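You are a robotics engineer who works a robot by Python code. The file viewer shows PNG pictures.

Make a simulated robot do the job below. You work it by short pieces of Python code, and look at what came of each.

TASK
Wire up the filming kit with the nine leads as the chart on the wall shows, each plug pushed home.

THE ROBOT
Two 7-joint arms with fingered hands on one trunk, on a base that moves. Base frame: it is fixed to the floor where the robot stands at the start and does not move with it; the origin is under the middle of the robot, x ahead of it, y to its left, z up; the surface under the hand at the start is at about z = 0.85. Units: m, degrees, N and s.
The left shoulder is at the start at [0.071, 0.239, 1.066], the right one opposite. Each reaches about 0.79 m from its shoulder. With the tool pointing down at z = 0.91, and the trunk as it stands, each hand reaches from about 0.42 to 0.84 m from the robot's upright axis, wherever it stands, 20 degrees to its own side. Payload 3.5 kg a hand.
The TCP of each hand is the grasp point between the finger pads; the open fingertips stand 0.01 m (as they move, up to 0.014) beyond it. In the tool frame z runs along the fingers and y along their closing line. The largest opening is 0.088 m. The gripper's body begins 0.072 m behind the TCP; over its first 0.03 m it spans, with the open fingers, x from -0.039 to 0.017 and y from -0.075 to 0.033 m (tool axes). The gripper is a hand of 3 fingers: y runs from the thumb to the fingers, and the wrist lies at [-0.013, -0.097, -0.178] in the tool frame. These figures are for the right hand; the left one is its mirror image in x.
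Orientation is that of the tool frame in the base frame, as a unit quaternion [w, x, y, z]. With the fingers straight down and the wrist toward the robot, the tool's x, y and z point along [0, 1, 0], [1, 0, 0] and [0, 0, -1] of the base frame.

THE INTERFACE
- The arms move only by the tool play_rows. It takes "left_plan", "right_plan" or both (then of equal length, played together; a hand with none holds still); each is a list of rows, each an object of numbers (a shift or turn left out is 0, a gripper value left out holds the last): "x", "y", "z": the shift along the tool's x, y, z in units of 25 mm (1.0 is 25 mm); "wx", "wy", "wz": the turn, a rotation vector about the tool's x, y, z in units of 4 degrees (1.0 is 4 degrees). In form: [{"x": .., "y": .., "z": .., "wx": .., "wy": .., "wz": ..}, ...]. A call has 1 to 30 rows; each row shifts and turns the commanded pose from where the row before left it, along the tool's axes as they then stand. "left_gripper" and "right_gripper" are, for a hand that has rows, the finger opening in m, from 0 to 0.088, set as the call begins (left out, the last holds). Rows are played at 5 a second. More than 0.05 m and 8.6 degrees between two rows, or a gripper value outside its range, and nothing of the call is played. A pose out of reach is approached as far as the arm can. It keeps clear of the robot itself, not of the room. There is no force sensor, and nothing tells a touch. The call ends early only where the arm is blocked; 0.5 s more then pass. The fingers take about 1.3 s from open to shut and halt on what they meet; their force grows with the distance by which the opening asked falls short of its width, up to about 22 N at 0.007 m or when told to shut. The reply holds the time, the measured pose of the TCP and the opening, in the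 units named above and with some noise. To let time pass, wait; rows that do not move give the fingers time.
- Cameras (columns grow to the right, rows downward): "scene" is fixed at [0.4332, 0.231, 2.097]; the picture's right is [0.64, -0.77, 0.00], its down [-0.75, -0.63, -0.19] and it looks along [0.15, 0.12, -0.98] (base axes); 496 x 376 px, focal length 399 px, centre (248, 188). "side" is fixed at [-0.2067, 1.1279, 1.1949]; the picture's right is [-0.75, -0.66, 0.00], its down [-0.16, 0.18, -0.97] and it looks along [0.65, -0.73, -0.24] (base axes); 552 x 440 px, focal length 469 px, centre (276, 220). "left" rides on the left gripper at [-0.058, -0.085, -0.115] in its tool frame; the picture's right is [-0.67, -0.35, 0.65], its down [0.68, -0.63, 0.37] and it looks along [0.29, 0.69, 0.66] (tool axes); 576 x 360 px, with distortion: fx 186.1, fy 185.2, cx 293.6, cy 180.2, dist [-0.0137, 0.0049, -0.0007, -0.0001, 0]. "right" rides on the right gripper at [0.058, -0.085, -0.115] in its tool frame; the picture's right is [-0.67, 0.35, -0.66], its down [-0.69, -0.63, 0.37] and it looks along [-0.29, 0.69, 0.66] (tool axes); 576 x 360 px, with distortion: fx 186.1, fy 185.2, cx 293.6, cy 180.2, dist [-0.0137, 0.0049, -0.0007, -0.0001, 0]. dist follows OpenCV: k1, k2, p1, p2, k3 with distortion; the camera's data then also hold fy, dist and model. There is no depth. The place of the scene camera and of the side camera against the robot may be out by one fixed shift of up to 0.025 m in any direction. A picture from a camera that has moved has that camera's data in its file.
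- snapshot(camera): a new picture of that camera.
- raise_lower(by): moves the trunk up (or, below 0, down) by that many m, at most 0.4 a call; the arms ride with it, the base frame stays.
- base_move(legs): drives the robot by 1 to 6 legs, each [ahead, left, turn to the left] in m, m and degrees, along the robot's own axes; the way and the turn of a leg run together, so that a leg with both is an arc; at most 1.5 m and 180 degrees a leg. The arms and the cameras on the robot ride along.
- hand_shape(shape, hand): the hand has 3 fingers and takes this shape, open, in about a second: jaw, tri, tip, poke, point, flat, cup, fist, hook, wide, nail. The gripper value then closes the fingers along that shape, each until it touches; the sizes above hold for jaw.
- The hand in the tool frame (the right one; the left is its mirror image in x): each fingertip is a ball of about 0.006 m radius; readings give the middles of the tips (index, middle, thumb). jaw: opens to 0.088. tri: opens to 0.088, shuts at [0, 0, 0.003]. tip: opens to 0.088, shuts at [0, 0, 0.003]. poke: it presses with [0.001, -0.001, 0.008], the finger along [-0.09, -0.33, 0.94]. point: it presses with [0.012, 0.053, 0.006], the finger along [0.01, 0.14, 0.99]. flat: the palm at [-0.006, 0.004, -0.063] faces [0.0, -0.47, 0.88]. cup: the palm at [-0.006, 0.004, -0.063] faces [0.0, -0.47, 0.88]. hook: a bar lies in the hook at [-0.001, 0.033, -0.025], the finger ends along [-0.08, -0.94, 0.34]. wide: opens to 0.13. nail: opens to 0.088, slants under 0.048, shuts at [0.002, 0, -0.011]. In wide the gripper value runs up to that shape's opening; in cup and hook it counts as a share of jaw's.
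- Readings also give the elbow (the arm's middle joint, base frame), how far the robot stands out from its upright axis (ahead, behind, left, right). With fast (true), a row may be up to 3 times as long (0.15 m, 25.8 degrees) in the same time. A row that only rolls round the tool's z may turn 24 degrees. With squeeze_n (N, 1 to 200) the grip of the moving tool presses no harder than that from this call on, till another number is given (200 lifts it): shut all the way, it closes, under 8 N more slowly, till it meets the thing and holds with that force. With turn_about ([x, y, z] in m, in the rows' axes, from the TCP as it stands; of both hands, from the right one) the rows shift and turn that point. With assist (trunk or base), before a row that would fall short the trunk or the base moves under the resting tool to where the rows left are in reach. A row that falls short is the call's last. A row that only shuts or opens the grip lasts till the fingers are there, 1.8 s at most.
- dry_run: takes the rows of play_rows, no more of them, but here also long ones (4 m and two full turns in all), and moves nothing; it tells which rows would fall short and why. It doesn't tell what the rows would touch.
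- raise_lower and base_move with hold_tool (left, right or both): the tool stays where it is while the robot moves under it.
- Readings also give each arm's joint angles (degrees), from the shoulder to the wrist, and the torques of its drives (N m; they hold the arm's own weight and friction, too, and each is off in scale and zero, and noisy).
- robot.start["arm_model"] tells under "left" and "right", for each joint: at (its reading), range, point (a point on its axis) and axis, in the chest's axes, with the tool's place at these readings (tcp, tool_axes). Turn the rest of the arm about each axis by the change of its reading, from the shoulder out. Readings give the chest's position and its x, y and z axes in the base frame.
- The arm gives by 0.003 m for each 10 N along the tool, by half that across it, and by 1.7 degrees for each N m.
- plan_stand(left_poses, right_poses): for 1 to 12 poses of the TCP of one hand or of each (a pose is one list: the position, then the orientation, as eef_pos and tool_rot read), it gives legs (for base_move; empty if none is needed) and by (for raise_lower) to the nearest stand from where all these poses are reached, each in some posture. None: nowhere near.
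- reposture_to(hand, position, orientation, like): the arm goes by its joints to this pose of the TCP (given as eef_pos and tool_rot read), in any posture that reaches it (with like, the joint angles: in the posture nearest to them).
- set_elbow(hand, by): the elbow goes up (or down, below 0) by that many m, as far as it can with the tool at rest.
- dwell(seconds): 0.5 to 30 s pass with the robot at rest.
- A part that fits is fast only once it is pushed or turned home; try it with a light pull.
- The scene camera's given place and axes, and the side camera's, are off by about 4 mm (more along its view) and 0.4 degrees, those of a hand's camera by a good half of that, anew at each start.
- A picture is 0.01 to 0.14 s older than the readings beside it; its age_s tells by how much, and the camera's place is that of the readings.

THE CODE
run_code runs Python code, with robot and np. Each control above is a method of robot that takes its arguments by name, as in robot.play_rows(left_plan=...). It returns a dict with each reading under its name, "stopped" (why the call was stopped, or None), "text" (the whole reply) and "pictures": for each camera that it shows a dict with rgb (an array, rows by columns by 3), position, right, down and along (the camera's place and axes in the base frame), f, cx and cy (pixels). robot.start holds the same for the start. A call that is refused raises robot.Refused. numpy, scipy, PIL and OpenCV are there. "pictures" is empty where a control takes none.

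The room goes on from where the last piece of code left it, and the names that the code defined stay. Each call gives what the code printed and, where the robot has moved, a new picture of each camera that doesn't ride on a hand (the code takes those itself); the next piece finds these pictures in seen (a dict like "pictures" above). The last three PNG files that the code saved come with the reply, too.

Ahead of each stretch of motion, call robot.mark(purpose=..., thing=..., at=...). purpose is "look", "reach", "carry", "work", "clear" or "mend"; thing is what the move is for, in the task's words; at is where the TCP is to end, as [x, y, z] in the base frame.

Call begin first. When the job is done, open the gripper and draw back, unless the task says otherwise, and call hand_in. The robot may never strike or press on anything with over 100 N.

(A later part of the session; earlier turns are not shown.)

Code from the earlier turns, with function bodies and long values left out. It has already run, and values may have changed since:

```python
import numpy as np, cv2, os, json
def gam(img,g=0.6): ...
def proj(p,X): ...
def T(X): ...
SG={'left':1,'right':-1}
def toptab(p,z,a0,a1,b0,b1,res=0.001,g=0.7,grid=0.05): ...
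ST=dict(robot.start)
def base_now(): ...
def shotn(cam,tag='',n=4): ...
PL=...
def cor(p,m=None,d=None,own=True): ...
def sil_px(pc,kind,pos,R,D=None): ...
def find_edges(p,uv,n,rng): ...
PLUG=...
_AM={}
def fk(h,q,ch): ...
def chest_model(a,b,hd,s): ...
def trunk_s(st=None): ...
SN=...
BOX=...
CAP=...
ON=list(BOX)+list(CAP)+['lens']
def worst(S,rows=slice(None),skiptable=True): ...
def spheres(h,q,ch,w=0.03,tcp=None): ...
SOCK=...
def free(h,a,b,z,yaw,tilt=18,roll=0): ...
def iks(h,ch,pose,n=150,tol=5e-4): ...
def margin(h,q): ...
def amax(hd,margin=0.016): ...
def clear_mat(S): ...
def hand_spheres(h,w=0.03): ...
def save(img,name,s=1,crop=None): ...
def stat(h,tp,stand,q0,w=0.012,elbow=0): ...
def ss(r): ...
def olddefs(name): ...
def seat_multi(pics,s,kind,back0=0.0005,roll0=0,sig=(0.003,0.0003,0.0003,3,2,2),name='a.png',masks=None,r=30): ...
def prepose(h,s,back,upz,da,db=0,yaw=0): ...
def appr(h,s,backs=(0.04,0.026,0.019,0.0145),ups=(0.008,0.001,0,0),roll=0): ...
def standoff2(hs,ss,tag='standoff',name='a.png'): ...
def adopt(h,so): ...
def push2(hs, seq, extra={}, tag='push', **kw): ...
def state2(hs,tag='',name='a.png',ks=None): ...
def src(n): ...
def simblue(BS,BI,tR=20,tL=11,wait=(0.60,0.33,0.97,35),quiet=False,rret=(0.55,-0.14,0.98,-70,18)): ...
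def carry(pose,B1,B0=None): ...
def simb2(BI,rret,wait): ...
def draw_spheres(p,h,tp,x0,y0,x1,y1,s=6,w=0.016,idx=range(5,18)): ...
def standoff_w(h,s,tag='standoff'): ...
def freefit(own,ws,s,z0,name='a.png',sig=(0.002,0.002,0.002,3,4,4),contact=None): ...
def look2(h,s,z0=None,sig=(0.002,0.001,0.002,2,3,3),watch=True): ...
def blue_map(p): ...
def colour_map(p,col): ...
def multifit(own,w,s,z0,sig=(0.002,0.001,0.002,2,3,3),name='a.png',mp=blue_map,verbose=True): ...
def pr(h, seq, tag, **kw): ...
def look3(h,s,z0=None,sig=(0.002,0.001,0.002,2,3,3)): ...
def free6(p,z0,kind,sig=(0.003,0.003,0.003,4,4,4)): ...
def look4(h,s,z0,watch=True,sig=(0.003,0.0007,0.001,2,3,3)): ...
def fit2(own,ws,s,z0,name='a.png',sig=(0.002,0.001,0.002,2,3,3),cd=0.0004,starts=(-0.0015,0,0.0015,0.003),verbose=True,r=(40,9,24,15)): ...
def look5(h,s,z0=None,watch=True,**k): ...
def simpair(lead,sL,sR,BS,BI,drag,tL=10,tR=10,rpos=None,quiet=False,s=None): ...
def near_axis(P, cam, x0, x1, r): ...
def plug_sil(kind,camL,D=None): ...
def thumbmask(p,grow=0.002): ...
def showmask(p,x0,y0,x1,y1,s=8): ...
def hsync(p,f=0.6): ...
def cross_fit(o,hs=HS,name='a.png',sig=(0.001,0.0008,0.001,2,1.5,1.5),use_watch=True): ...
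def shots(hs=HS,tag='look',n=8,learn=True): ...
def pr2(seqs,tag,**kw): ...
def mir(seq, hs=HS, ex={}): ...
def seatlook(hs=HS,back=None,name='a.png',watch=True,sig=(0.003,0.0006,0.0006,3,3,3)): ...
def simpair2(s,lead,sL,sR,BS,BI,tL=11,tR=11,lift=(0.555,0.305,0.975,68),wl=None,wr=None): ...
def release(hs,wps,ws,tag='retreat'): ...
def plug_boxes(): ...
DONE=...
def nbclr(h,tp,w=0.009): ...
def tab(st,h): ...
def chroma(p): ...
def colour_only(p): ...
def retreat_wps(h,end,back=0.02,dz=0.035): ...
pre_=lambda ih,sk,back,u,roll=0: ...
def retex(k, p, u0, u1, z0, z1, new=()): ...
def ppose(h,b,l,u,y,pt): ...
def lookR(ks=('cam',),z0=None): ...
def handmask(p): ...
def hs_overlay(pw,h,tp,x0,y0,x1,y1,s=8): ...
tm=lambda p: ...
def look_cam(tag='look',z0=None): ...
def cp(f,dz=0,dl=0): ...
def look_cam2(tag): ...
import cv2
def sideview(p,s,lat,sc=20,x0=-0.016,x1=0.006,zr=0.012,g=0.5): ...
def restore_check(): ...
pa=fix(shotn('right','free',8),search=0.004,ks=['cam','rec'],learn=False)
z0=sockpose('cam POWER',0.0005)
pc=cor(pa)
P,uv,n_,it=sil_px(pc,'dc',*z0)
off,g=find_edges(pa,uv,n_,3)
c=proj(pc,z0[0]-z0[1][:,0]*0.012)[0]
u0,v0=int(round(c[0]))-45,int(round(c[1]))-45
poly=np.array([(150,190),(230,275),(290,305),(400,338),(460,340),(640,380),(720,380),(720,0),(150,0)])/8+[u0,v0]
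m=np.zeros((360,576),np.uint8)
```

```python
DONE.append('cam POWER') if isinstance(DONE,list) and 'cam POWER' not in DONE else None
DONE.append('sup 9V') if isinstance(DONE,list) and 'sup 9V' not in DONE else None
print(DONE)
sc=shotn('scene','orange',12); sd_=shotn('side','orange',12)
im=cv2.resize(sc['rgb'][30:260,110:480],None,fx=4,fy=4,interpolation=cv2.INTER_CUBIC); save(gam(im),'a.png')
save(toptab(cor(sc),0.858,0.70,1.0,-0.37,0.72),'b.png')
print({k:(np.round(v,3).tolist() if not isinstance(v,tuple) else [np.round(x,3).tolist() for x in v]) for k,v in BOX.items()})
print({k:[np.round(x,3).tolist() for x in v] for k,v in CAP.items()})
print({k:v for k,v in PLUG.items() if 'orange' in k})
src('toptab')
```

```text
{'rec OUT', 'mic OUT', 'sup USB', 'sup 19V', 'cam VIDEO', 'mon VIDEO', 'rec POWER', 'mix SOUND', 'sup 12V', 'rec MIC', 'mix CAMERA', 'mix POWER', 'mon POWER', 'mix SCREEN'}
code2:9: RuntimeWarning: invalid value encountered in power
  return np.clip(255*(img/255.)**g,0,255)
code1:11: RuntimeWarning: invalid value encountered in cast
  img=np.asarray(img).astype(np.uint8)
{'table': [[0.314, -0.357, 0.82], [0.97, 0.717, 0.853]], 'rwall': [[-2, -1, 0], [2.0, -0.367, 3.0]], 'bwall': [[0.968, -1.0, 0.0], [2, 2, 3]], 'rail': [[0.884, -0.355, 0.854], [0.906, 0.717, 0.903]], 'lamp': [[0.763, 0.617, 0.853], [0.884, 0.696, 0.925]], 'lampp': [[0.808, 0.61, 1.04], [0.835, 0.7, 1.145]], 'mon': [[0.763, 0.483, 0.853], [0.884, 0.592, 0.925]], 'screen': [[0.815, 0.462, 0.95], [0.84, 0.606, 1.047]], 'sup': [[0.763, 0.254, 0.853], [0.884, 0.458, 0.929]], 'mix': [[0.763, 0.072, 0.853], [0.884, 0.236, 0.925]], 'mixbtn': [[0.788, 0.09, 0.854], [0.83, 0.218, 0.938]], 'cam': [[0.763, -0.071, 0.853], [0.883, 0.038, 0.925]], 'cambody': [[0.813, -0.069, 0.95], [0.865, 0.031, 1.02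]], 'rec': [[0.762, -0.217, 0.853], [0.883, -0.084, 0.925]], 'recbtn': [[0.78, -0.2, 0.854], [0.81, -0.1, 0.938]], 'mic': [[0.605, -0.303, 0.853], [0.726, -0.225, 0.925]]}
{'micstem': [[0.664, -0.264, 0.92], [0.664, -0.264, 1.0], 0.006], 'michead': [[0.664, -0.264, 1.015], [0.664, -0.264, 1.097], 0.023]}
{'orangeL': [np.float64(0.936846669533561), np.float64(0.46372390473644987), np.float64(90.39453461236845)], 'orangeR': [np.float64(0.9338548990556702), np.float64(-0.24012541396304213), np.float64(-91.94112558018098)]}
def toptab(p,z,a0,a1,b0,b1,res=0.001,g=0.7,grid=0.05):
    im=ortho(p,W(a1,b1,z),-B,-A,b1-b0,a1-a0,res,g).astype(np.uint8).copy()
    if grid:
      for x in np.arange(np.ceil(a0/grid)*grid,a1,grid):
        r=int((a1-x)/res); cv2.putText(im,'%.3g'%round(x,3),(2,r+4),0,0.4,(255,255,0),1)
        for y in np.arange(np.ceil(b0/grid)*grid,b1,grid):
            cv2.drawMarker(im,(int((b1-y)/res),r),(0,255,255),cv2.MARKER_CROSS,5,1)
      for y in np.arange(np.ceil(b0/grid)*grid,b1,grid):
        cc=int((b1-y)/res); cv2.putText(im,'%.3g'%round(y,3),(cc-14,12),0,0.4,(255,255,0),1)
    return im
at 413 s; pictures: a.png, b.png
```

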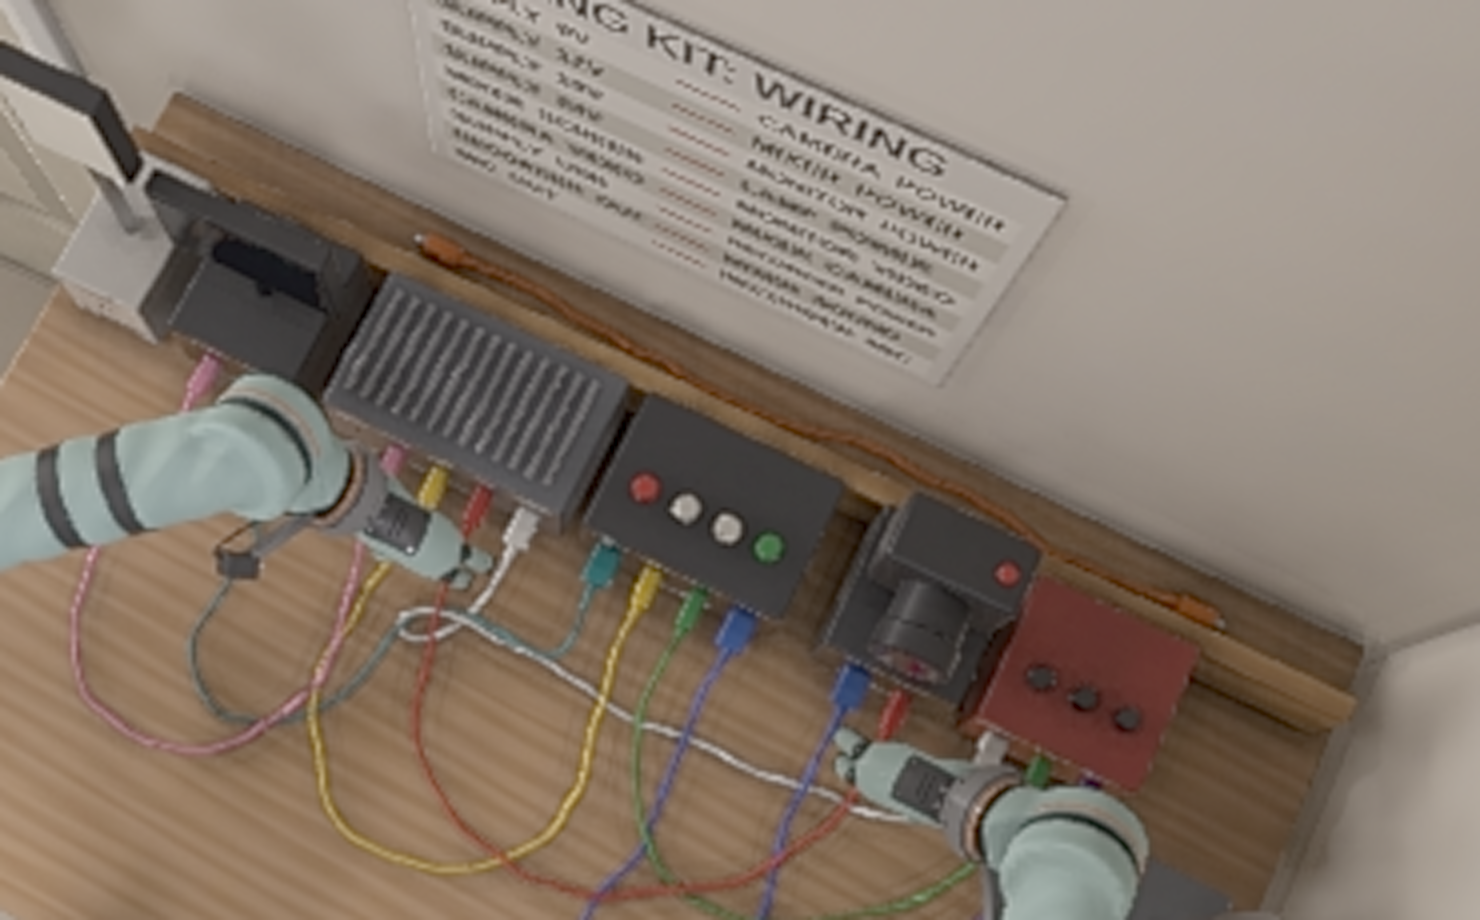

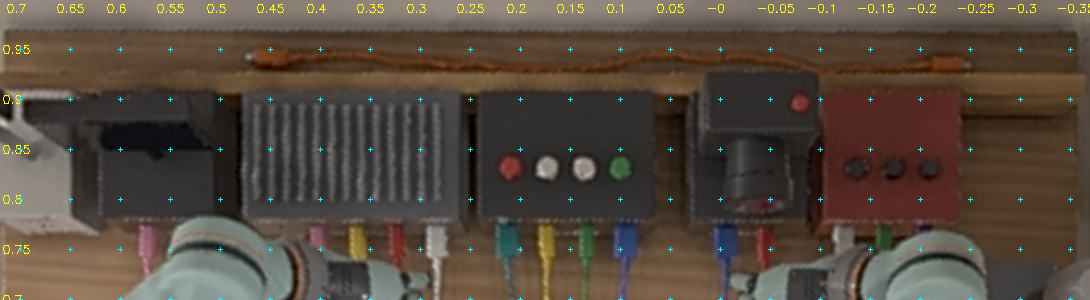

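```python
DONE|={'cam POWER','sup 9V'}
for n in ['S0','clr','hand_spheres','spheres','clear_mat','stat','ss','gripR','free','amax','chest_model','trunk_s','trunk','go','track','ik','iks','safe','margin','pickz','relpose','grasp_rel']:
    try: print(olddefs(n)[-1][2])
    except Exception as ex: print(n,ex)
import ast,linecache
for fn,v in list(linecache.cache.items()):
    if str(fn).startswith('code') and len(v)>2:
        s_=''.join(v[2])
        try: t_=ast.parse(s_)
        except: continue
        for nd in t_.body:
            if isinstance(nd,ast.ClassDef): print('##',fn); print(ast.get_source_segment(s_,nd))
```

```text
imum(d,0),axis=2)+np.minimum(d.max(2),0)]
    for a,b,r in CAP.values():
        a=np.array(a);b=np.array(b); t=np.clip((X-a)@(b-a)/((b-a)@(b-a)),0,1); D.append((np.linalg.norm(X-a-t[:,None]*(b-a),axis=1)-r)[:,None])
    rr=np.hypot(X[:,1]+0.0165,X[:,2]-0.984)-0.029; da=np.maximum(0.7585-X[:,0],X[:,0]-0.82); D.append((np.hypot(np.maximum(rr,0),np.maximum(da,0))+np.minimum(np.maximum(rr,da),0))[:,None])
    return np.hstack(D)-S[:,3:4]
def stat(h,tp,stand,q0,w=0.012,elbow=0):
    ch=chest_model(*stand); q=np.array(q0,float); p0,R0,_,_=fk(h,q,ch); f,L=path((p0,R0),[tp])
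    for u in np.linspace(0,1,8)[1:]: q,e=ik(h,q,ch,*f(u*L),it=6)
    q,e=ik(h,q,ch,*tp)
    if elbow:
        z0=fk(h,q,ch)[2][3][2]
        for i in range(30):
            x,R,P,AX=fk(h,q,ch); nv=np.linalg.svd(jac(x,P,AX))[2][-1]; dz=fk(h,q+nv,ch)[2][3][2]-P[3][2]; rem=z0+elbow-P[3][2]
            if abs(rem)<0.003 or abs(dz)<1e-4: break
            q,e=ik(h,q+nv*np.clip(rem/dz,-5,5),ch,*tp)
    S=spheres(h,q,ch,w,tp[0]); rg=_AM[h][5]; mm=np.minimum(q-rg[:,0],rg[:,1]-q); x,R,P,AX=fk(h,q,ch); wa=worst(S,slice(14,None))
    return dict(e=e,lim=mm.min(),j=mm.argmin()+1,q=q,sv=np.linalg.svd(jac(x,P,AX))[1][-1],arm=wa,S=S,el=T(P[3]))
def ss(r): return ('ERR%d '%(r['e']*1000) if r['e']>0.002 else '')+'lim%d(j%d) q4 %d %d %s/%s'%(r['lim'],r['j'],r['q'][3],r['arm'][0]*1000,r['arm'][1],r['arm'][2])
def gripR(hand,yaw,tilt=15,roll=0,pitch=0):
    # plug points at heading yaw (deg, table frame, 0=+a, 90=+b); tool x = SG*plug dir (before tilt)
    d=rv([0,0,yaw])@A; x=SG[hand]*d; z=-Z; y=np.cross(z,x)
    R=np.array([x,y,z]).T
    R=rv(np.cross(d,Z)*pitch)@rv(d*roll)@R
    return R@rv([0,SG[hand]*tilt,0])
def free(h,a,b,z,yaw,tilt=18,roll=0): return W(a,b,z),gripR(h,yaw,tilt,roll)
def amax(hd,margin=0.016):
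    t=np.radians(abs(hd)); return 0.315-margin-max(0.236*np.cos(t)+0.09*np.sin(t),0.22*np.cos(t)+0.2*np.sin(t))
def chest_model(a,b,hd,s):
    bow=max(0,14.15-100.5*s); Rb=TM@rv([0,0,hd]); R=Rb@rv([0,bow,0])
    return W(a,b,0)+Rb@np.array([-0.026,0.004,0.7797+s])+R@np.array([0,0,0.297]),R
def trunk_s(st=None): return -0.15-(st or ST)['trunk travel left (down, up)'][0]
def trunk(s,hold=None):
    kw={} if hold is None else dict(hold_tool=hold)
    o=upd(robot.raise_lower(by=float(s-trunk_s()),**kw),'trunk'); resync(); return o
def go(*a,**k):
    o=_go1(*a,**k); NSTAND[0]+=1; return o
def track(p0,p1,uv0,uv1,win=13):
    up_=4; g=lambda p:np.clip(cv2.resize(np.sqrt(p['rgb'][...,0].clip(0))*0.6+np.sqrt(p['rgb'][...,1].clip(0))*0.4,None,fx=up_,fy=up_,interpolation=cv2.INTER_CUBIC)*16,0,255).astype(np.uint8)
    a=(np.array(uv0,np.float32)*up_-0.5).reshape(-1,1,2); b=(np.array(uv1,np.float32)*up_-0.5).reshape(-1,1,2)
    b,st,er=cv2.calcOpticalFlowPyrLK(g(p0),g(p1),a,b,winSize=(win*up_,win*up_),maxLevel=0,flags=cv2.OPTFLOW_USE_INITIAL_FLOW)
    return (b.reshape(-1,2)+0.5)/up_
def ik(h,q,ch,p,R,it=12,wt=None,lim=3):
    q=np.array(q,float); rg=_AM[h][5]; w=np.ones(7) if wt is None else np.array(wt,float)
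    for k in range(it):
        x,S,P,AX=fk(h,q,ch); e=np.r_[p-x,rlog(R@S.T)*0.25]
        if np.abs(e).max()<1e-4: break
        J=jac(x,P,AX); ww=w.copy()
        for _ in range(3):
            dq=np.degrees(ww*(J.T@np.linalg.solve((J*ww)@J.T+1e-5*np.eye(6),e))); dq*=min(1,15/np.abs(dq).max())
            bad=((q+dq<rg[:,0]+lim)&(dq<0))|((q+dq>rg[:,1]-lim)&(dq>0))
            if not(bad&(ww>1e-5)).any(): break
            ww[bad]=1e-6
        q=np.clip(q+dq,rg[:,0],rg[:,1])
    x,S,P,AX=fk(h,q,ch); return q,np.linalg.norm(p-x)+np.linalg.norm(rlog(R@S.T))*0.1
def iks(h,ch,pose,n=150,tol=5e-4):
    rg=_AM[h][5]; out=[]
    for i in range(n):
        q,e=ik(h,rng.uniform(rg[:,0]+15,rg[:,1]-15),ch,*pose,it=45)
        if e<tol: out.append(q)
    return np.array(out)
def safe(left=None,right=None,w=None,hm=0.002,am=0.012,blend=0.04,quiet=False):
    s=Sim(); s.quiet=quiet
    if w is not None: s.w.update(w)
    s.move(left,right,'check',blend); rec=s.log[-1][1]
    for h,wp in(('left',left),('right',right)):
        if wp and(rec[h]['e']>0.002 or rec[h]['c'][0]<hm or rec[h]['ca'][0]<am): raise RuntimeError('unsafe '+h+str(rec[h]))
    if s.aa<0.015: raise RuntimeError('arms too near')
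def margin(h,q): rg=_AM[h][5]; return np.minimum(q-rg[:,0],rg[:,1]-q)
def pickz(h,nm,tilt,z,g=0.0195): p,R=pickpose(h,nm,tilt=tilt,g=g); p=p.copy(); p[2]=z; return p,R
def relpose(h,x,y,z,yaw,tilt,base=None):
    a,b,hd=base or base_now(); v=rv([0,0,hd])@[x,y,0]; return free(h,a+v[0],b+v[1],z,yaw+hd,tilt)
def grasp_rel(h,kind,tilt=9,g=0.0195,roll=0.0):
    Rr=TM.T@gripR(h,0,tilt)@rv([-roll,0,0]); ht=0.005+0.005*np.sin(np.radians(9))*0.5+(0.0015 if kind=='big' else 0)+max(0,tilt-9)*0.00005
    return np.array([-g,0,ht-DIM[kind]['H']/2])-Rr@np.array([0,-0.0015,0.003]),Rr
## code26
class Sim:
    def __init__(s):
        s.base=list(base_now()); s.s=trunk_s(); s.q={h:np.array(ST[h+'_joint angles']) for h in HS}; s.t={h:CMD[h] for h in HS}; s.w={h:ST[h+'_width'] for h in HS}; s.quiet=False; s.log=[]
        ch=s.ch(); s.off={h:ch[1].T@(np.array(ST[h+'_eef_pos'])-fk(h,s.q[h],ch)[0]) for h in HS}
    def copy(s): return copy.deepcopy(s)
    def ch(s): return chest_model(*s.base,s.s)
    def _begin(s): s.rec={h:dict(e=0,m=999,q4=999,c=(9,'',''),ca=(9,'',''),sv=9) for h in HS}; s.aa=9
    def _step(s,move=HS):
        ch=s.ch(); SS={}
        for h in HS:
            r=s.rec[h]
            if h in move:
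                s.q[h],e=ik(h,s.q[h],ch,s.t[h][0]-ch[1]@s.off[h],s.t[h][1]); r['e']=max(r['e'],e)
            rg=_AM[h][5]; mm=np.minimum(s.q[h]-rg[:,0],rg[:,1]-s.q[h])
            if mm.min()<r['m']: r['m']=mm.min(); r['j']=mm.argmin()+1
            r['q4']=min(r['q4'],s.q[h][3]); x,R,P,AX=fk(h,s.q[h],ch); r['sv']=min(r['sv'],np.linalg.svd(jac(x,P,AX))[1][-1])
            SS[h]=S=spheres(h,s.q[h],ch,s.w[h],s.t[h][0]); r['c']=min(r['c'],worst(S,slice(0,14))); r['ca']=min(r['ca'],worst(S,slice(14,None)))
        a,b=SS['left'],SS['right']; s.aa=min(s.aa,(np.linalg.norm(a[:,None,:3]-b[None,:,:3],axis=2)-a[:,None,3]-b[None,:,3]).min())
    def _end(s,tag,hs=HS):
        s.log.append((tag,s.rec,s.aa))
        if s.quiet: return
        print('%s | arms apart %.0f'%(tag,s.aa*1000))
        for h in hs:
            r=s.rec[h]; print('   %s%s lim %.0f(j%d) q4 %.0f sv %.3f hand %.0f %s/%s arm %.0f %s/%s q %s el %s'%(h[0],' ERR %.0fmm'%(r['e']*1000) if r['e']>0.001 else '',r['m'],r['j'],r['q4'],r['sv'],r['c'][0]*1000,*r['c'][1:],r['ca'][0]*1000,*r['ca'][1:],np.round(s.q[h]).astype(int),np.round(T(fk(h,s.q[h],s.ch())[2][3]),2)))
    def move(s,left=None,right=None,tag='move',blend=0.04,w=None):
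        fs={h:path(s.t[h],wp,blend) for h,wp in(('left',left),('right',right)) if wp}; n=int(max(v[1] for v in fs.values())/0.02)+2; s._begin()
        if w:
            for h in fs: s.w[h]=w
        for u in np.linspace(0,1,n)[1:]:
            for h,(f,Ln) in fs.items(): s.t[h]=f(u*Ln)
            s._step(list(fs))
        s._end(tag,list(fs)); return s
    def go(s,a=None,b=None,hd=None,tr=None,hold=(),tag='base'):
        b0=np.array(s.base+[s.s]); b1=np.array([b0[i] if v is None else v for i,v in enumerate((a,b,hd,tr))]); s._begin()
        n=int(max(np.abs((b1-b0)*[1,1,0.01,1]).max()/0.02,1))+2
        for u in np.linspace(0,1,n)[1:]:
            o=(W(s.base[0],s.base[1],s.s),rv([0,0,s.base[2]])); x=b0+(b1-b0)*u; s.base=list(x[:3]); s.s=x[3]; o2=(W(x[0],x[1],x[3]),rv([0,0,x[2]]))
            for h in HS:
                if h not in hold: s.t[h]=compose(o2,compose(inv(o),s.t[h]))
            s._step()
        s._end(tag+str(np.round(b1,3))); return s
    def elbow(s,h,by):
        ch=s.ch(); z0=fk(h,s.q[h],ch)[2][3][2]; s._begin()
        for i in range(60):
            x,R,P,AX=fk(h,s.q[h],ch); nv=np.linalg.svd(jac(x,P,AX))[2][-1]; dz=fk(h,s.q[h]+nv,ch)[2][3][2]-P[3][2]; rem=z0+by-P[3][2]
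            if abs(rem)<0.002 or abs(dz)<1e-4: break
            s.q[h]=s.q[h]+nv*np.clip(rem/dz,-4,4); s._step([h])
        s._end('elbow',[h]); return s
at 413 s; pictures: none, as the robot has not moved
```

```python
for n in ['S0','clr','hand_spheres','spheres','clear_mat','worst','draw_spheres','hs_overlay','hover_fit','refit','search']:
    try: print(olddefs(n)[-1][2])
    except Exception as ex: print(n,ex)
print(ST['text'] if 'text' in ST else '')
```

```text
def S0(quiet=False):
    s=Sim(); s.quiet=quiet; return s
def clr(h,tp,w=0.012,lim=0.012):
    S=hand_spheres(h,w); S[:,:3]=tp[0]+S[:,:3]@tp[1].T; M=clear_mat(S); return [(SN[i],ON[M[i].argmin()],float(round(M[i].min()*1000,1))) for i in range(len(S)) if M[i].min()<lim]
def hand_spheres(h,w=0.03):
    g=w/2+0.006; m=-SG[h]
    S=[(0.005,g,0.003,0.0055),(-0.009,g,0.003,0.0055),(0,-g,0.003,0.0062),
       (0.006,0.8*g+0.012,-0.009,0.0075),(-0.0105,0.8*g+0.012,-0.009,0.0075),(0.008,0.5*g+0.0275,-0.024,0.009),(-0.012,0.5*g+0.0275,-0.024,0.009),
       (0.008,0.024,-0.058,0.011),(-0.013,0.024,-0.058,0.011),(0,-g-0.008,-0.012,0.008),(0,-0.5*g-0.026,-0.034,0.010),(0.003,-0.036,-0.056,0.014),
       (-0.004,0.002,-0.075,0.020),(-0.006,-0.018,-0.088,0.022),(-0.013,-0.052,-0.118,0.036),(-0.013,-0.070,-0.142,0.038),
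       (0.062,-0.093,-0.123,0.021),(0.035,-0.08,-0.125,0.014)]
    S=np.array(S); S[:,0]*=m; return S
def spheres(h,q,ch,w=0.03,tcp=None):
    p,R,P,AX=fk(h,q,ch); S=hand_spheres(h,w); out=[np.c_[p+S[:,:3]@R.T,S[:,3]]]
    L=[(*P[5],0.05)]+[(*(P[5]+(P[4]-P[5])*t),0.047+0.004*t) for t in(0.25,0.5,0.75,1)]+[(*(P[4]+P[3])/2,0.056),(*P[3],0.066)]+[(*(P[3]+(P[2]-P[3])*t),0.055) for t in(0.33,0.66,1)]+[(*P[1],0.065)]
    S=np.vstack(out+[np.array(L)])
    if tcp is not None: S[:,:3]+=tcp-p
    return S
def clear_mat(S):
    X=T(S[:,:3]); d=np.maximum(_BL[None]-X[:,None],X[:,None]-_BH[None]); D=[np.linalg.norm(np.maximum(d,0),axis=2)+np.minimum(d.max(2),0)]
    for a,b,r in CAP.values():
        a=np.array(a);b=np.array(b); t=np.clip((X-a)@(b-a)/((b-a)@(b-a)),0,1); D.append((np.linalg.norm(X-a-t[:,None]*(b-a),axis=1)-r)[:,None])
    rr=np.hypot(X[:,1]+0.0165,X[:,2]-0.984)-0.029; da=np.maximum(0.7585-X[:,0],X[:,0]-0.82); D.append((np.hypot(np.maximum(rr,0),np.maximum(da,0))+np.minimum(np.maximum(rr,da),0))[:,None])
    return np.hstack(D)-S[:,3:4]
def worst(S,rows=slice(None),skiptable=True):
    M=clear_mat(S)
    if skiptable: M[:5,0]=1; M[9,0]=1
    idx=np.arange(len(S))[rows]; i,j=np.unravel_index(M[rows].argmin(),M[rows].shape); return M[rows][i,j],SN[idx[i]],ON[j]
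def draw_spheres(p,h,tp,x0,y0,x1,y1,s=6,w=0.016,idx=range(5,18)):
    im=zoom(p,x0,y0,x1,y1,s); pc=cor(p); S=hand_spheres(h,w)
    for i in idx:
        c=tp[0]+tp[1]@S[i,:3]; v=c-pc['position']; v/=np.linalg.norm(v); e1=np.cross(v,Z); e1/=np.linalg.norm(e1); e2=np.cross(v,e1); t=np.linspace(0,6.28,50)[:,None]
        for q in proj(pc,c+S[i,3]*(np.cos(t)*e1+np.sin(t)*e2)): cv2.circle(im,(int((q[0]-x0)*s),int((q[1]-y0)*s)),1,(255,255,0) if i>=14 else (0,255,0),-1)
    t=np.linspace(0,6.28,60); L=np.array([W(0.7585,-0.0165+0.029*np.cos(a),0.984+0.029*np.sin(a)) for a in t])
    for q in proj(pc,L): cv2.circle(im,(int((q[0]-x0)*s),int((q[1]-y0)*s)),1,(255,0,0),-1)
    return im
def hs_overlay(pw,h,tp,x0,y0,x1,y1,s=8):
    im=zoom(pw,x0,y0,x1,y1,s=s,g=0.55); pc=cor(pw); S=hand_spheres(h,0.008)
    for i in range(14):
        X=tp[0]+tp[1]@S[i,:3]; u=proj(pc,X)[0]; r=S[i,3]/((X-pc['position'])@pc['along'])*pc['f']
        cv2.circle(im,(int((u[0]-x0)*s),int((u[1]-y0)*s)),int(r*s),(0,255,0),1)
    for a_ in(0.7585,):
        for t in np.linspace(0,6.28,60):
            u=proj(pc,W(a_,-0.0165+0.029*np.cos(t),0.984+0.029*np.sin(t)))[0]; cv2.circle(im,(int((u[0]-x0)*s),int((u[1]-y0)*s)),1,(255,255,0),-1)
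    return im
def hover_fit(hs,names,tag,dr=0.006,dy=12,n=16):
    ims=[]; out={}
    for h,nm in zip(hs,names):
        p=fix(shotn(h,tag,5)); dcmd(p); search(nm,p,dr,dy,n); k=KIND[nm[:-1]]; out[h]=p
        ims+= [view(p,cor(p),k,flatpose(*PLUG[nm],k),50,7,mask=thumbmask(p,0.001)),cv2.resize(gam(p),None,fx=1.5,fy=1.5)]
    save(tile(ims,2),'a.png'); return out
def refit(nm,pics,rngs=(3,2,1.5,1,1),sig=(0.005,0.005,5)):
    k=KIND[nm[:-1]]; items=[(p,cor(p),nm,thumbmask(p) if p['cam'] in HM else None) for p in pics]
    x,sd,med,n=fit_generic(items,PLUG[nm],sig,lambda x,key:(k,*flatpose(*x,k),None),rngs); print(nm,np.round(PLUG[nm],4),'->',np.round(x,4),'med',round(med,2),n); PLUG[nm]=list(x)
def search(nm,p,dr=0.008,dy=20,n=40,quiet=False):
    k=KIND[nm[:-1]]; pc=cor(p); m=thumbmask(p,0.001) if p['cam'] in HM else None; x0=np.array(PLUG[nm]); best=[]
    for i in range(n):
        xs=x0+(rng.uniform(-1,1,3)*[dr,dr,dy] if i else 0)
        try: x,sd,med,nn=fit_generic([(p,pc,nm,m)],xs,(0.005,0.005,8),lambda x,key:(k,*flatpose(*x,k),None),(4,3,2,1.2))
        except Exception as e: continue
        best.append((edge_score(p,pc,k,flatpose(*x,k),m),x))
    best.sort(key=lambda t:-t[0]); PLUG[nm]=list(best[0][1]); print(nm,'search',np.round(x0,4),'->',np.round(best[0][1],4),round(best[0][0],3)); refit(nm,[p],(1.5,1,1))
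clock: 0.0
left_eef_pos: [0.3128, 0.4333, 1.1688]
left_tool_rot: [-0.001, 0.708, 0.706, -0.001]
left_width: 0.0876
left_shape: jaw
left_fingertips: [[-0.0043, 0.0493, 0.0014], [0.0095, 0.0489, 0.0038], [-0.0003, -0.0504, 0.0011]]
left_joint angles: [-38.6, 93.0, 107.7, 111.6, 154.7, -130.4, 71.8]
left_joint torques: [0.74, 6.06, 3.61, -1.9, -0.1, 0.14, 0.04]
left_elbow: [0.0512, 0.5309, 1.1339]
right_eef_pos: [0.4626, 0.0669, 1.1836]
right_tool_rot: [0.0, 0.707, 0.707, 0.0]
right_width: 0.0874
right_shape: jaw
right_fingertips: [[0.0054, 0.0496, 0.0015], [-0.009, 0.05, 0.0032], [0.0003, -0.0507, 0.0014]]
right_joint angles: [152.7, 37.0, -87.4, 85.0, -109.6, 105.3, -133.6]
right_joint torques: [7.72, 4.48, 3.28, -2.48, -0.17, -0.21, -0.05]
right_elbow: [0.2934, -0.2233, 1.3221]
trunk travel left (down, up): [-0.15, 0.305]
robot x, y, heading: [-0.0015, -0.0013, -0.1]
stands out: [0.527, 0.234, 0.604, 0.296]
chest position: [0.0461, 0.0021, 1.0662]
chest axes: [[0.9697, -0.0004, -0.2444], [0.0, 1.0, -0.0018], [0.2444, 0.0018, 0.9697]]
at 413 s; pictures: none, as the robot has not moved
```

```python
def minclr(h,tp,w):
    S=hand_spheres(h,w); S=np.vstack([S,[(-0.013*-SG[h],-0.097,-0.178,0.05)]]); S[:,:3]=tp[0]+S[:,:3]@tp[1].T; M=clear_mat(S); M[:5,0]=1; M[9,0]=1
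    i,j=np.unravel_index(M.argmin(),M.shape); return M[i,j],(SN+['wrist'])[i] if i<len(S)-1 else 'wrist',ON[j]
for w in(0.045,0.02,0.008):
  for yaw in(10,0,-10,-20,-25,-30,-35,-40,-45,-55):
    best=[]
    for tilt in range(0,31,3):
        for roll in(-8,-4,0,4,8):
            for a in np.arange(0.925,0.951,0.002):
                c=minclr('right',free('right',a,0.45,0.862,yaw,tilt,roll),w); best.append((c[0],tilt,roll,round(a,3),c[1],c[2]))
    best.sort(reverse=True); b0=[x for x in best if x[2]==0][0]; b1=[x for x in best if x[2]==0 and abs(x[3]-0.939)<1e-4][0]
    print(w,yaw,'any',round(best[0][0]*1000,1),best[0][1:],'| roll0',round(b0[0]*1000,1),b0[1:],'| a.939',round(b1[0]*1000,1),b1[1],b1[4:])
```

```text
0.045 10 any 3.0 (21, 0, np.float64(0.949), 'wrist', 'bwall') | roll0 3.0 (21, 0, np.float64(0.949), 'wrist', 'bwall') | a.939 1.3 18 ('kn1', 'rail')
0.045 0 any 7.0 (15, -4, np.float64(0.943), 'flange', 'bwall') | roll0 7.0 (15, 0, np.float64(0.943), 'flange', 'bwall') | a.939 5.5 15 ('kn1', 'rail')
0.045 -10 any 7.7 (9, -8, np.float64(0.935), 'thb3', 'rail') | roll0 5.4 (6, 0, np.float64(0.935), 'wrist', 'bwall') | a.939 4.8 9 ('mid3', 'bwall')
0.045 -20 any 1.9 (0, -4, np.float64(0.931), 'mid3', 'bwall') | roll0 1.6 (3, 0, np.float64(0.933), 'thb3', 'rail') | a.939 -0.6 12 ('mid3', 'bwall')
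0.045 -25 any -1.2 (0, -4, np.float64(0.931), 'mid3', 'bwall') | roll0 -1.6 (3, 0, np.float64(0.933), 'thb3', 'rail') | a.939 -2.5 15 ('mid3', 'bwall')
0.045 -30 any -4.1 (0, -4, np.float64(0.931), 'mid3', 'bwall') | roll0 -4.7 (3, 0, np.float64(0.933), 'thb3', 'rail') | a.939 -5.5 15 ('mid3', 'bwall')
0.045 -35 any -6.6 (3, -8, np.float64(0.931), 'thb3', 'rail') | roll0 -7.5 (3, 0, np.float64(0.933), 'thb3', 'rail') | a.939 -8.4 15 ('mid3', 'bwall')
0.045 -40 any -9.0 (3, -8, np.float64(0.931), 'mid3', 'bwall') | roll0 -10.0 (0, 0, np.float64(0.933), 'mid3', 'bwall') | a.939 -10.9 18 ('thb3', 'rail')
0.045 -45 any -11.2 (3, -8, np.float64(0.931), 'mid3', 'bwall') | roll0 -12.0 (0, 0, np.float64(0.933), 'mid3', 'bwall') | a.939 -12.9 18 ('thb3', 'rail')
0.045 -55 any -14.3 (0, -4, np.float64(0.929), 'thb3', 'rail') | roll0 -16.0 (0, 0, np.float64(0.933), 'thb3', 'rail') | a.939 -17.3 15 ('mid3', 'bwall')
0.02 10 any 3.0 (21, 0, np.float64(0.949), 'wrist', 'bwall') | roll0 3.0 (21, 0, np.float64(0.949), 'wrist', 'bwall') | a.939 1.3 18 ('kn1', 'rail')
0.02 0 any 7.0 (15, -4, np.float64(0.943), 'flange', 'bwall') | roll0 7.0 (15, 0, np.float64(0.943), 'flange', 'bwall') | a.939 5.5 15 ('kn1', 'rail')
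0.02 -10 any 8.2 (9, -8, np.float64(0.935), 'thb4', 'rail') | roll0 5.9 (9, 0, np.float64(0.939), 'mid3', 'bwall') | a.939 5.9 9 ('mid3', 'bwall')
0.02 -20 any 3.8 (6, -8, np.float64(0.933), 'thb3', 'rail') | roll0 3.4 (0, 0, np.float64(0.931), 'thb3', 'rail') | a.939 0.9 12 ('thb4', 'rail')
0.02 -25 any 1.5 (0, -4, np.float64(0.931), 'mid3', 'bwall') | roll0 1.0 (3, 0, np.float64(0.933), 'thb3', 'rail') | a.939 -1.1 12 ('mid3', 'bwall')
0.02 -30 any -0.9 (0, -4, np.float64(0.931), 'mid3', 'bwall') | roll0 -1.5 (3, 0, np.float64(0.933), 'thb3', 'rail') | a.939 -2.4 15 ('mid3', 'bwall')
0.02 -35 any -3.1 (3, -8, np.float64(0.931), 'thb3', 'rail') | roll0 -4.0 (3, 0, np.float64(0.933), 'thb3', 'rail') | a.939 -4.8 15 ('mid3', 'bwall')
0.02 -40 any -5.0 (3, -8, np.float64(0.931), 'mid3', 'bwall') | roll0 -6.0 (0, 0, np.float64(0.933), 'mid3', 'bwall') | a.939 -6.9 18 ('thb3', 'rail')
0.02 -45 any -6.9 (3, -8, np.float64(0.931), 'mid3', 'bwall') | roll0 -7.6 (0, 0, np.float64(0.933), 'mid3', 'bwall') | a.939 -8.5 18 ('thb3', 'rail')
0.02 -55 any -10.7 (0, 4, np.float64(0.935), 'thb3', 'rail') | roll0 -10.9 (0, 0, np.float64(0.933), 'thb3', 'rail') | a.939 -15.2 3 ('mid3', 'bwall')
0.008 10 any 3.0 (21, 0, np.float64(0.949), 'wrist', 'bwall') | roll0 3.0 (21, 0, np.float64(0.949), 'wrist', 'bwall') | a.939 1.3 18 ('kn1', 'rail')
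0.008 0 any 7.0 (15, -4, np.float64(0.943), 'flange', 'bwall') | roll0 7.0 (15, 0, np.float64(0.943), 'flange', 'bwall') | a.939 5.5 15 ('kn1', 'rail')
0.008 -10 any 8.2 (9, -8, np.float64(0.935), 'thb4', 'rail') | roll0 6.4 (9, 0, np.float64(0.939), 'mid3', 'bwall') | a.939 6.4 9 ('mid3', 'bwall')
0.008 -20 any 4.8 (6, -8, np.float64(0.933), 'thb3', 'rail') | roll0 4.0 (0, 0, np.float64(0.931), 'thb4', 'rail') | a.939 1.3 9 ('mid3', 'bwall')
0.008 -25 any 2.4 (3, -8, np.float64(0.931), 'thb3', 'rail') | roll0 2.1 (3, 0, np.float64(0.933), 'thb4', 'rail') | a.939 -0.1 12 ('thb4', 'rail')
0.008 -30 any 0.6 (0, -4, np.float64(0.931), 'mid3', 'bwall') | roll0 -0.0 (3, 0, np.float64(0.933), 'thb3', 'rail') | a.939 -1.7 15 ('thb4', 'rail')
0.008 -35 any -1.4 (3, -8, np.float64(0.931), 'thb3', 'rail') | roll0 -2.2 (3, 0, np.float64(0.933), 'thb3', 'rail') | a.939 -3.0 15 ('mid3', 'bwall')
0.008 -40 any -3.1 (3, -8, np.float64(0.931), 'mid3', 'bwall') | roll0 -4.1 (0, 0, np.float64(0.933), 'mid3', 'bwall') | a.939 -5.0 18 ('thb3', 'rail')
0.008 -45 any -4.8 (3, -8, np.float64(0.931), 'mid3', 'bwall') | roll0 -5.5 (0, 0, np.float64(0.933), 'mid3', 'bwall') | a.939 -6.8 15 ('mid3', 'bwall')
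0.008 -55 any -8.3 (0, 4, np.float64(0.935), 'thb3', 'rail') | roll0 -8.4 (0, 0, np.float64(0.933), 'thb3', 'rail') | a.939 -12.8 3 ('mid3', 'bwall')
at 413 s; pictures: none, as the robot has not moved
```

```python
print(base_now(),trunk_s())
qR=np.array(ST['right_joint angles']); qL=np.array(ST['left_joint angles']); print(qR,qL)
chan=free('right',0.938,0.449,0.862,-10,10,0)
for hd in(0,10,20):
  for b in(0.50,0.55,0.60,0.65,0.70):
    out=[]
    for s_ in(-0.15,-0.11,-0.07,-0.03):
        st=(min(0.06,amax(hd)),b,hd,s_)
        r=stat('right',chan,st,qR,0.05)
        out.append(ss(r))
    print(hd,b,round(amax(hd),3),' | '.join(out))
```

```text
(np.float64(0.058720685629634194), np.float64(0.26832683630078014), 0.20000000000000107) -0.079
[ 90.2  78.7 -44.2  74.8 153.6 -98.2 -43.1] [118.4  57.3 -74.6  81.2 142.9 -71.8 -24.5]
0 0.5 0.063 ERR118 lim20(j4) q4 22 3 flange/bwall | ERR128 lim22(j4) q4 24 3 flange/bwall | ERR96 lim4(j5) q4 12 -1 hcam/sup | ERR113 lim3(j5) q4 14 -4 hcam/sup
0 0.55 0.063 ERR73 lim5(j5) q4 17 -10 shoulder/table | ERR80 lim4(j5) q4 13 2 hcam/sup | ERR123 lim8(j4) q4 10 7 flange/bwall | ERR153 lim6(j4) q4 8 2 wrist/bwall
0 0.6 0.063 ERR72 lim3(j5) q4 16 -10 shoulder/table | ERR113 lim8(j4) q4 10 5 flange/bwall | ERR133 lim5(j4) q4 7 1 wrist/bwall | ERR153 lim3(j4) q4 5 1 wrist/bwall
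0 0.65 0.063 ERR110 lim7(j4) q4 9 3 flange/bwall | ERR123 lim4(j4) q4 6 1 wrist/bwall | ERR94 lim4(j5) q4 18 1 hcam/sup | ERR109 lim5(j5) q4 16 -1 hcam/sup
0 0.7 0.063 ERR122 lim3(j4) q4 5 0 shoulder/table | ERR86 lim4(j5) q4 16 3 hcam/sup | ERR98 lim5(j5) q4 12 1 hcam/sup | ERR164 lim20(j5) q4 24 1 wrist/bwall
10 0.5 0.048 ERR54 lim3(j5) q4 13 -16 shoulder/table | ERR97 lim18(j4) q4 20 3 flange/bwall | ERR73 lim3(j5) q4 15 4 hcam/sup | ERR89 lim5(j5) q4 11 1 hcam/sup
10 0.55 0.048 ERR52 lim4(j5) q4 11 -17 shoulder/table | ERR59 lim3(j5) q4 16 7 hcam/sup | ERR70 lim3(j5) q4 12 5 hcam/sup | ERR124 lim8(j4) q4 10 3 wrist/bwall
10 0.6 0.048 ERR89 lim20(j4) q4 22 -8 shoulder/table | ERR60 lim8(j5) q4 17 8 hcam/sup | ERR107 lim7(j4) q4 9 2 wrist/bwall | ERR130 lim6(j4) q4 8 0 wrist/bwall
10 0.65 0.048 ERR58 lim6(j5) q4 16 -17 shoulder/table | ERR101 lim7(j4) q4 9 1 wrist/bwall | ERR117 lim5(j4) q4 7 0 wrist/bwall | ERR137 lim3(j4) q4 5 -1 wrist/bwall
10 0.7 0.048 ERR107 lim6(j4) q4 8 -8 shoulder/table | ERR116 lim3(j4) q4 5 -2 wrist/bwall | ERR82 lim6(j5) q4 18 5 hcam/sup | ERR96 lim8(j5) q4 16 3 hcam/sup
20 0.5 0.024 ERR47 lim5(j5) q4 13 -18 shoulder/table | ERR89 lim19(j4) q4 21 2 wrist/bwall | ERR64 lim4(j5) q4 17 7 hcam/sup | ERR79 lim5(j5) q4 18 3 hcam/sup
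20 0.55 0.024 ERR48 lim4(j5) q4 12 -19 shoulder/table | ERR54 lim6(j5) q4 19 9 hcam/sup | ERR63 lim3(j5) q4 15 7 hcam/sup | ERR110 lim8(j4) q4 10 5 flange/bwall
20 0.6 0.024 ERR92 lim22(j4) q4 24 -14 shoulder/table | ERR56 lim3(j5) q4 11 9 hcam/sup | ERR66 lim3(j5) q4 11 7 hcam/sup | ERR125 lim7(j4) q4 9 -1 wrist/bwall
20 0.65 0.024 ERR59 lim4(j5) q4 13 -18 shoulder/table | ERR63 lim5(j5) q4 13 9 hcam/sup | ERR119 lim7(j4) q4 9 -3 wrist/bwall | ERR139 lim5(j4) q4 7 -5 wrist/bwall
20 0.7 0.024 ERR68 lim4(j5) q4 11 -17 shoulder/table | ERR127 lim6(j4) q4 8 -8 wrist/bwall | ERR139 lim4(j4) q4 6 -8 wrist/bwall | ERR155 lim3(j4) q4 5 -8 wrist/bwall
at 413 s; pictures: none, as the robot has not moved
```

```python
ch=chest_model(0.06,0.55,0,-0.08)
x,R,P,AX=fk('right',qR,ch); print(np.round(T(P),3),np.round(T(x),3)); print(np.round(_AM['right'][5]))
print('upper',np.linalg.norm(P[3]-P[1]),'fore',np.linalg.norm(P[5]-P[3]))
for q4 in(5,10,20,30,45):
    q=qR.copy(); q[3]=q4; x,R,P,AX=fk('right',q,ch); print(q4,np.linalg.norm(P[5]-P[1]))
print('wrist',T(chan[0]+chan[1]@[-0.013,-0.097,-0.178]))
for hd in(0,20,40,60,75,90):
    for s_ in(-0.15,-0.12,-0.08):
        ch=chest_model(amax(hd),0.5,hd,s_); x,R,P,AX=fk('right',qR,ch); print(hd,s_,round(amax(hd),3),np.round(T(P[0]),3),np.round(T(P[1]),3))
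print(ST['stands out'])
```

```text
[[0.181 0.379 0.961]
 [0.206 0.318 0.971]
 [0.255 0.242 0.977]
 [0.392 0.08  0.999]
 [0.483 0.079 1.028]
 [0.658 0.136 1.091]
 [0.669 0.172 1.051]] [0.691 0.247 0.924]
[[ -66.  170.]
 [ -23.  147.]
 [-147.  147.]
 [   2.  144.]
 [-164.  164.]
 [-164.  164.]
 [-172.  172.]]
upper 0.302557320144015 fore 0.2872905935520368
5 0.5889691930494713
10 0.5898124041440563
20 0.5881333917935802
30 0.581981368799818
45 0.5644783211475588
wrist [0.9033 0.3566 1.0396]
0 -0.15 0.063 [0.214 0.329 0.871] [0.241 0.268 0.878]
0 -0.12 0.063 [0.202 0.329 0.91 ] [0.228 0.268 0.918]
0 -0.08 0.063 [0.184 0.329 0.961] [0.209 0.268 0.971]
20 -0.15 0.024 [0.225 0.391 0.871] [0.271 0.342 0.878]
20 -0.12 0.024 [0.213 0.387 0.91 ] [0.258 0.338 0.918]
20 -0.08 0.024 [0.196 0.381 0.961] [0.241 0.332 0.971]
40 -0.15 0.002 [0.228 0.466 0.871] [0.288 0.436 0.878]
40 -0.12 0.002 [0.218 0.458 0.91 ] [0.278 0.428 0.918]
40 -0.08 0.002 [0.204 0.447 0.961] [0.263 0.416 0.971]
60 -0.15 0.016 [0.24  0.546 0.871] [0.306 0.538 0.878]
60 -0.12 0.016 [0.233 0.534 0.91 ] [0.3   0.526 0.918]
60 -0.08 0.016 [0.224 0.519 0.961] [0.29  0.51  0.971]
75 -0.15 0.049 [0.253 0.602 0.871] [0.32  0.612 0.878]
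75 -0.12 0.049 [0.25 0.59 0.91] [0.316 0.599 0.918]
75 -0.08 0.049 [0.245 0.572 0.961] [0.311 0.581 0.971]
90 -0.15 0.099 [0.27  0.651 0.871] [0.331 0.678 0.878]
90 -0.12 0.099 [0.27  0.639 0.91 ] [0.331 0.665 0.918]
90 -0.08 0.099 [0.27  0.621 0.961] [0.331 0.646 0.971]
[0.667, 0.246, 0.425, 0.538]
at 413 s; pictures: none, as the robot has not moved
```

```python
def allsol(h,tp,st,w=0.05,n=40):
    ch=chest_model(*st); Q=iks(h,ch,tp,n); out=[]
    for q in Q:
        S=spheres(h,q,ch,w,tp[0]); x,R,P,AX=fk(h,q,ch); mm=margin(h,q); out.append((min(worst(S,slice(18,None))[0],0.03),mm.min(),np.round(q).astype(int),worst(S,slice(18,None))[1:],np.round(T(P[3]),2)))
    return out
for tilt in(10,16):
  chan=free('right',0.938 if tilt==10 else 0.942,0.449,0.862,-10,tilt,0)
  wr=T(chan[0]+chan[1]@[-0.013,-0.097,-0.178]); print('wrist',wr)
  for hd in(50,60,70,80,90):
    o=[]
    for s_ in(-0.08,-0.04,0.0):
        ch=chest_model(amax(hd),0.0,hd,s_); x,R,P,AX=fk('right',qR,ch); sh=T(P[1]); o.append('s%.2f d %.3f b %.2f'%(s_,np.hypot(wr[0]-sh[0],wr[2]-sh[2]),wr[1]-sh[1]))
    print(tilt,hd,round(amax(hd),3),o)
chan=free('right',0.938,0.449,0.862,-10,10,0)
for x in sorted(allsol('right',chan,(0.099,0.23,90,-0.04),n=60),key=lambda t:(np.sign(t[2][4]),t[2][2])): print(x)
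```

```text
oat64(17.196914940774462), array([  61,  116, -130,   42, -125,  -70,  -79]), ('wrist', 'bwall'), array([0.62, 0.35, 1.1 ]))
(np.float64(0.015033790533332467), np.float64(25.901500761842655), array([  48,  115, -121,   42, -119,  -71,  -80]), ('wrist', 'bwall'), array([0.62, 0.35, 1.1 ]))
(np.float64(0.015030789850732737), np.float64(31.923907090272976), array([  37,  115, -113,   43, -115,  -72,  -81]), ('wrist', 'bwall'), array([0.62, 0.36, 1.11]))
(np.float64(0.015026775377963195), np.float64(32.032040080275394), array([  33,  115, -110,   43, -114,  -72,  -81]), ('wrist', 'bwall'), array([0.62, 0.36, 1.11]))
(np.float64(0.015026590562210382), np.float64(32.225890521610395), array([  21,  115, -102,   43, -110,  -73,  -81]), ('wrist', 'bwall'), array([0.62, 0.36, 1.1 ]))
(np.float64(0.015016414506451012), np.float64(32.23434475738708), array([  19,  115, -100,   43, -110,  -73,  -81]), ('wrist', 'bwall'), array([0.62, 0.36, 1.1 ]))
(np.float64(0.015032759456718933), np.float64(31.934026400767124), array([-26, 115, -67,  43, -95, -77, -82]), ('wrist', 'bwall'), array([0.62, 0.37, 1.1 ]))
(np.float64(0.015029549529500794), np.float64(18.317438372164865), array([-48, 116, -52,  42, -87, -79, -82]), ('wrist', 'bwall'), array([0.62, 0.38, 1.1 ]))
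(np.float64(0.014867435498356604), np.float64(12.647731802010512), array([-53,  86,  48,  41, -58,  68,  91]), ('wrist', 'bwall'), array([0.63, 0.27, 1.06]))
(np.float64(0.01487026097937276), np.float64(39.07650597043694), array([ -19,   75,   72,   43, -125,   93,   91]), ('wrist', 'bwall'), array([0.63, 0.28, 0.98]))
(np.float64(0.010446328437173823), np.float64(30.628537156133433), array([ -14,   74,   75,   43, -133,   97,   89]), ('fa4', 'sup'), array([0.63, 0.28, 0.97]))
(np.float64(0.008242442818964517), np.float64(27.345928617179112), array([ -12,   74,   77,   43, -137,   99,   88]), ('fa4', 'sup'), array([0.63, 0.29, 0.97]))
(np.float64(0.0068538410486868664), np.float64(25.174862309268264), array([ -11,   74,   77,   43, -139,  100,   87]), ('fa4', 'sup'), array([0.63, 0.29, 0.97]))
(np.float64(0.005223697957796522), np.float64(22.529903915508157), array([ -10,   74,   79,   43, -141,  101,   86]), ('fa4', 'sup'), array([0.63, 0.29, 0.96]))
(np.float64(0.015034994997561044), np.float64(7.778012209830393), array([ 162,  107,  111,   35, -103,  -76,  -82]), ('wrist', 'bwall'), array([0.62, 0.37, 1.1 ]))
(np.float64(0.015026304687910927), np.float64(12.233375759606844), array([  69,   88,  135,   41,  -21, -108,  -69]), ('wrist', 'bwall'), array([0.63, 0.43, 1.03]))
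(np.float64(0.01488469581788425), np.float64(3.4081734850012992), array([  89,  119, -144,   40,    1,   68,   68]), ('wrist', 'bwall'), array([0.62, 0.33, 1.1 ]))
(np.float64(0.015025103657971536), np.float64(3.9442119662251116), array([ 131,  131, -135,   37,  160,  -72,  -55]), ('wrist', 'bwall'), array([0.62, 0.29, 1.06]))
(np.float64(0.015021033794146252), np.float64(4.183365029220113), array([ 131,  131, -135,   37,  160,  -72,  -55]), ('wrist', 'bwall'), array([0.62, 0.29, 1.06]))
(np.float64(0.01502253731628704), np.float64(3.193020770759432), array([ 131,  131, -135,   37,  161,  -72,  -56]), ('wrist', 'bwall'), array([0.62, 0.3 , 1.06]))
(np.float64(0.015025267364227976), np.float64(3.8471270481525153), array([ 131,  131, -135,   37,  160,  -72,  -55]), ('wrist', 'bwall'), array([0.62, 0.29, 1.06]))
(np.float64(0.014889859417459392), np.float64(14.462448640461389), array([  65,  116, -133,   41,   15,   70,   63]), ('wrist', 'bwall'), array([0.62, 0.35, 1.1 ]))
(np.float64(0.014886700968176056), np.float64(16.733797513729485), array([  61,  116, -130,   42,   16,   70,   62]), ('wrist', 'bwall'), array([0.62, 0.35, 1.1 ]))
(np.float64(0.014888761280028515), np.float64(31.967134322116436), array([  38,  115, -114,   43,   25,   72,   59]), ('wrist', 'bwall'), array([0.62, 0.36, 1.1 ]))
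(np.float64(0.01489249606626046), np.float64(32.362980997478004), array([  6, 115, -91,  43,  33,  74,  57]), ('wrist', 'bwall'), array([0.62, 0.36, 1.1 ]))
(np.float64(0.01489944325688379), np.float64(32.327759589675125), array([ -1, 115, -86,  43,  35,  75,  56]), ('wrist', 'bwall'), array([0.62, 0.36, 1.1 ]))
(np.float64(0.014913613824034153), np.float64(24.83954646978951), array([-41, 116, -56,  42,  46,  78,  54]), ('wrist', 'bwall'), array([0.62, 0.37, 1.1 ]))
(np.float64(0.014897921084857699), np.float64(8.640030691770875), array([-57, 117, -46,  41,  51,  81,  52]), ('wrist', 'bwall'), array([0.62, 0.38, 1.1 ]))
(np.float64(0.01493595518031092), np.float64(3.503786570131261), array([-62, 117, -43,  41,  53,  81,  52]), ('wrist', 'bwall'), array([0.62, 0.38, 1.09]))
(np.float64(0.014908236206774991), np.float64(4.341810963842782), array([-62, 117, -43,  41,  53,  81,  52]), ('wrist', 'bwall'), array([0.62, 0.38, 1.09]))
(np.float64(0.01502898755338837), np.float64(3.1874658091123536), array([-54,  86,  48,  41, 161, -68, -52]), ('wrist', 'bwall'), array([0.63, 0.27, 1.06]))
(np.float64(0.015032260400462058), np.float64(3.304375388797439), array([-54,  86,  48,  41, 161, -68, -52]), ('wrist', 'bwall'), array([0.63, 0.27, 1.06]))
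(np.float64(0.015015698956339182), np.float64(14.650055849167359), array([-47,  83,  52,  42, 149, -71, -47]), ('wrist', 'bwall'), array([0.63, 0.26, 1.05]))
(np.float64(0.015015197277465739), np.float64(16.356515592220774), array([-46,  83,  53,  42, 148, -72, -46]), ('wrist', 'bwall'), array([0.63, 0.26, 1.04]))
(np.float64(0.015035274105297633), np.float64(29.63385824960306), array([-36,  80,  59,  42, 133, -79, -40]), ('wrist', 'bwall'), array([0.63, 0.26, 1.02]))
(np.float64(0.015025994895637537), np.float64(37.784854450792764), array([-28,  77,  65,  43, 123, -85, -37]), ('wrist', 'bwall'), array([0.63, 0.27, 1.  ]))
(np.float64(0.0010100246543162106), np.float64(41.24437830494173), array([  -6,   73,   82,   43,   96, -104,  -31]), ('fa4', 'sup'), array([0.63, 0.3 , 0.96]))
(np.float64(-0.0014081903627785608), np.float64(41.27532806070586), array([  -2,   73,   84,   43,   92, -107,  -31]), ('fa4', 'sup'), array([0.63, 0.31, 0.95]))
(np.float64(-0.003376821680271057), np.float64(41.349281977656986), array([   1,   73,   86,   43,   89, -109,  -31]), ('fa4', 'sup'), array([0.63, 0.32, 0.95]))
(np.float64(-0.006023894024918257), np.float64(41.369774953146695), array([  11,   73,   94,   43,   77, -116,  -32]), ('fa4', 'sup'), array([0.63, 0.34, 0.94]))
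(np.float64(-0.005865955692111721), np.float64(41.27747709021848), array([  13,   73,   96,   43,   73, -118,  -32]), ('fa4', 'sup'), array([0.63, 0.35, 0.94]))
(np.float64(-0.0057585633740194694), np.float64(41.27391299779236), array([  15,   73,   97,   43,   72, -119,  -33]), ('fa4', 'sup'), array([0.63, 0.35, 0.94]))
(np.float64(-0.004179013024176607), np.float64(41.18634719528852), array([  21,   73,  101,   43,   64, -121,  -35]), ('fa4', 'sup'), array([0.63, 0.37, 0.95]))
(np.float64(-0.004153827598504321), np.float64(3.3000923316828903), array([ 20,  73, 101,  43, 161, 121,  62]), ('fa4', 'sup'), array([0.63, 0.37, 0.95]))
(np.float64(-0.004046324367789206), np.float64(4.162787981145328), array([ 21,  74, 102,  43, 160, 121,  62]), ('fa4', 'sup'), array([0.63, 0.37, 0.95]))
(np.float64(-0.003840624806741834), np.float64(41.17179254199906), array([  21,   74,  102,   43,   63, -122,  -35]), ('fa4', 'sup'), array([0.63, 0.37, 0.95]))
(np.float64(0.014894252385696458), np.float64(12.687467205045522), array([157, 107, 115,  35,  35,  76,  55]), ('wrist', 'bwall'), array([0.62, 0.37, 1.1 ]))
(np.float64(0.015018595916890073), np.float64(28.171272730890763), array([  45,   79,  119,   42,   25, -122,  -50]), ('wrist', 'bwall'), array([0.63, 0.42, 0.98]))
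(np.float64(0.01490478023653645), np.float64(23.895194833047626), array([ 51,  81, 123,  42, 112, 120,  44]), ('wrist', 'bwall'), array([0.63, 0.42, 0.99]))
(np.float64(0.014904520559581289), np.float64(4.246134540427704), array([116, 103, 143,  38,  48,  82,  50]), ('wrist', 'bwall'), array([0.62, 0.39, 1.09]))
at 413 s; pictures: none, as the robot has not moved
```

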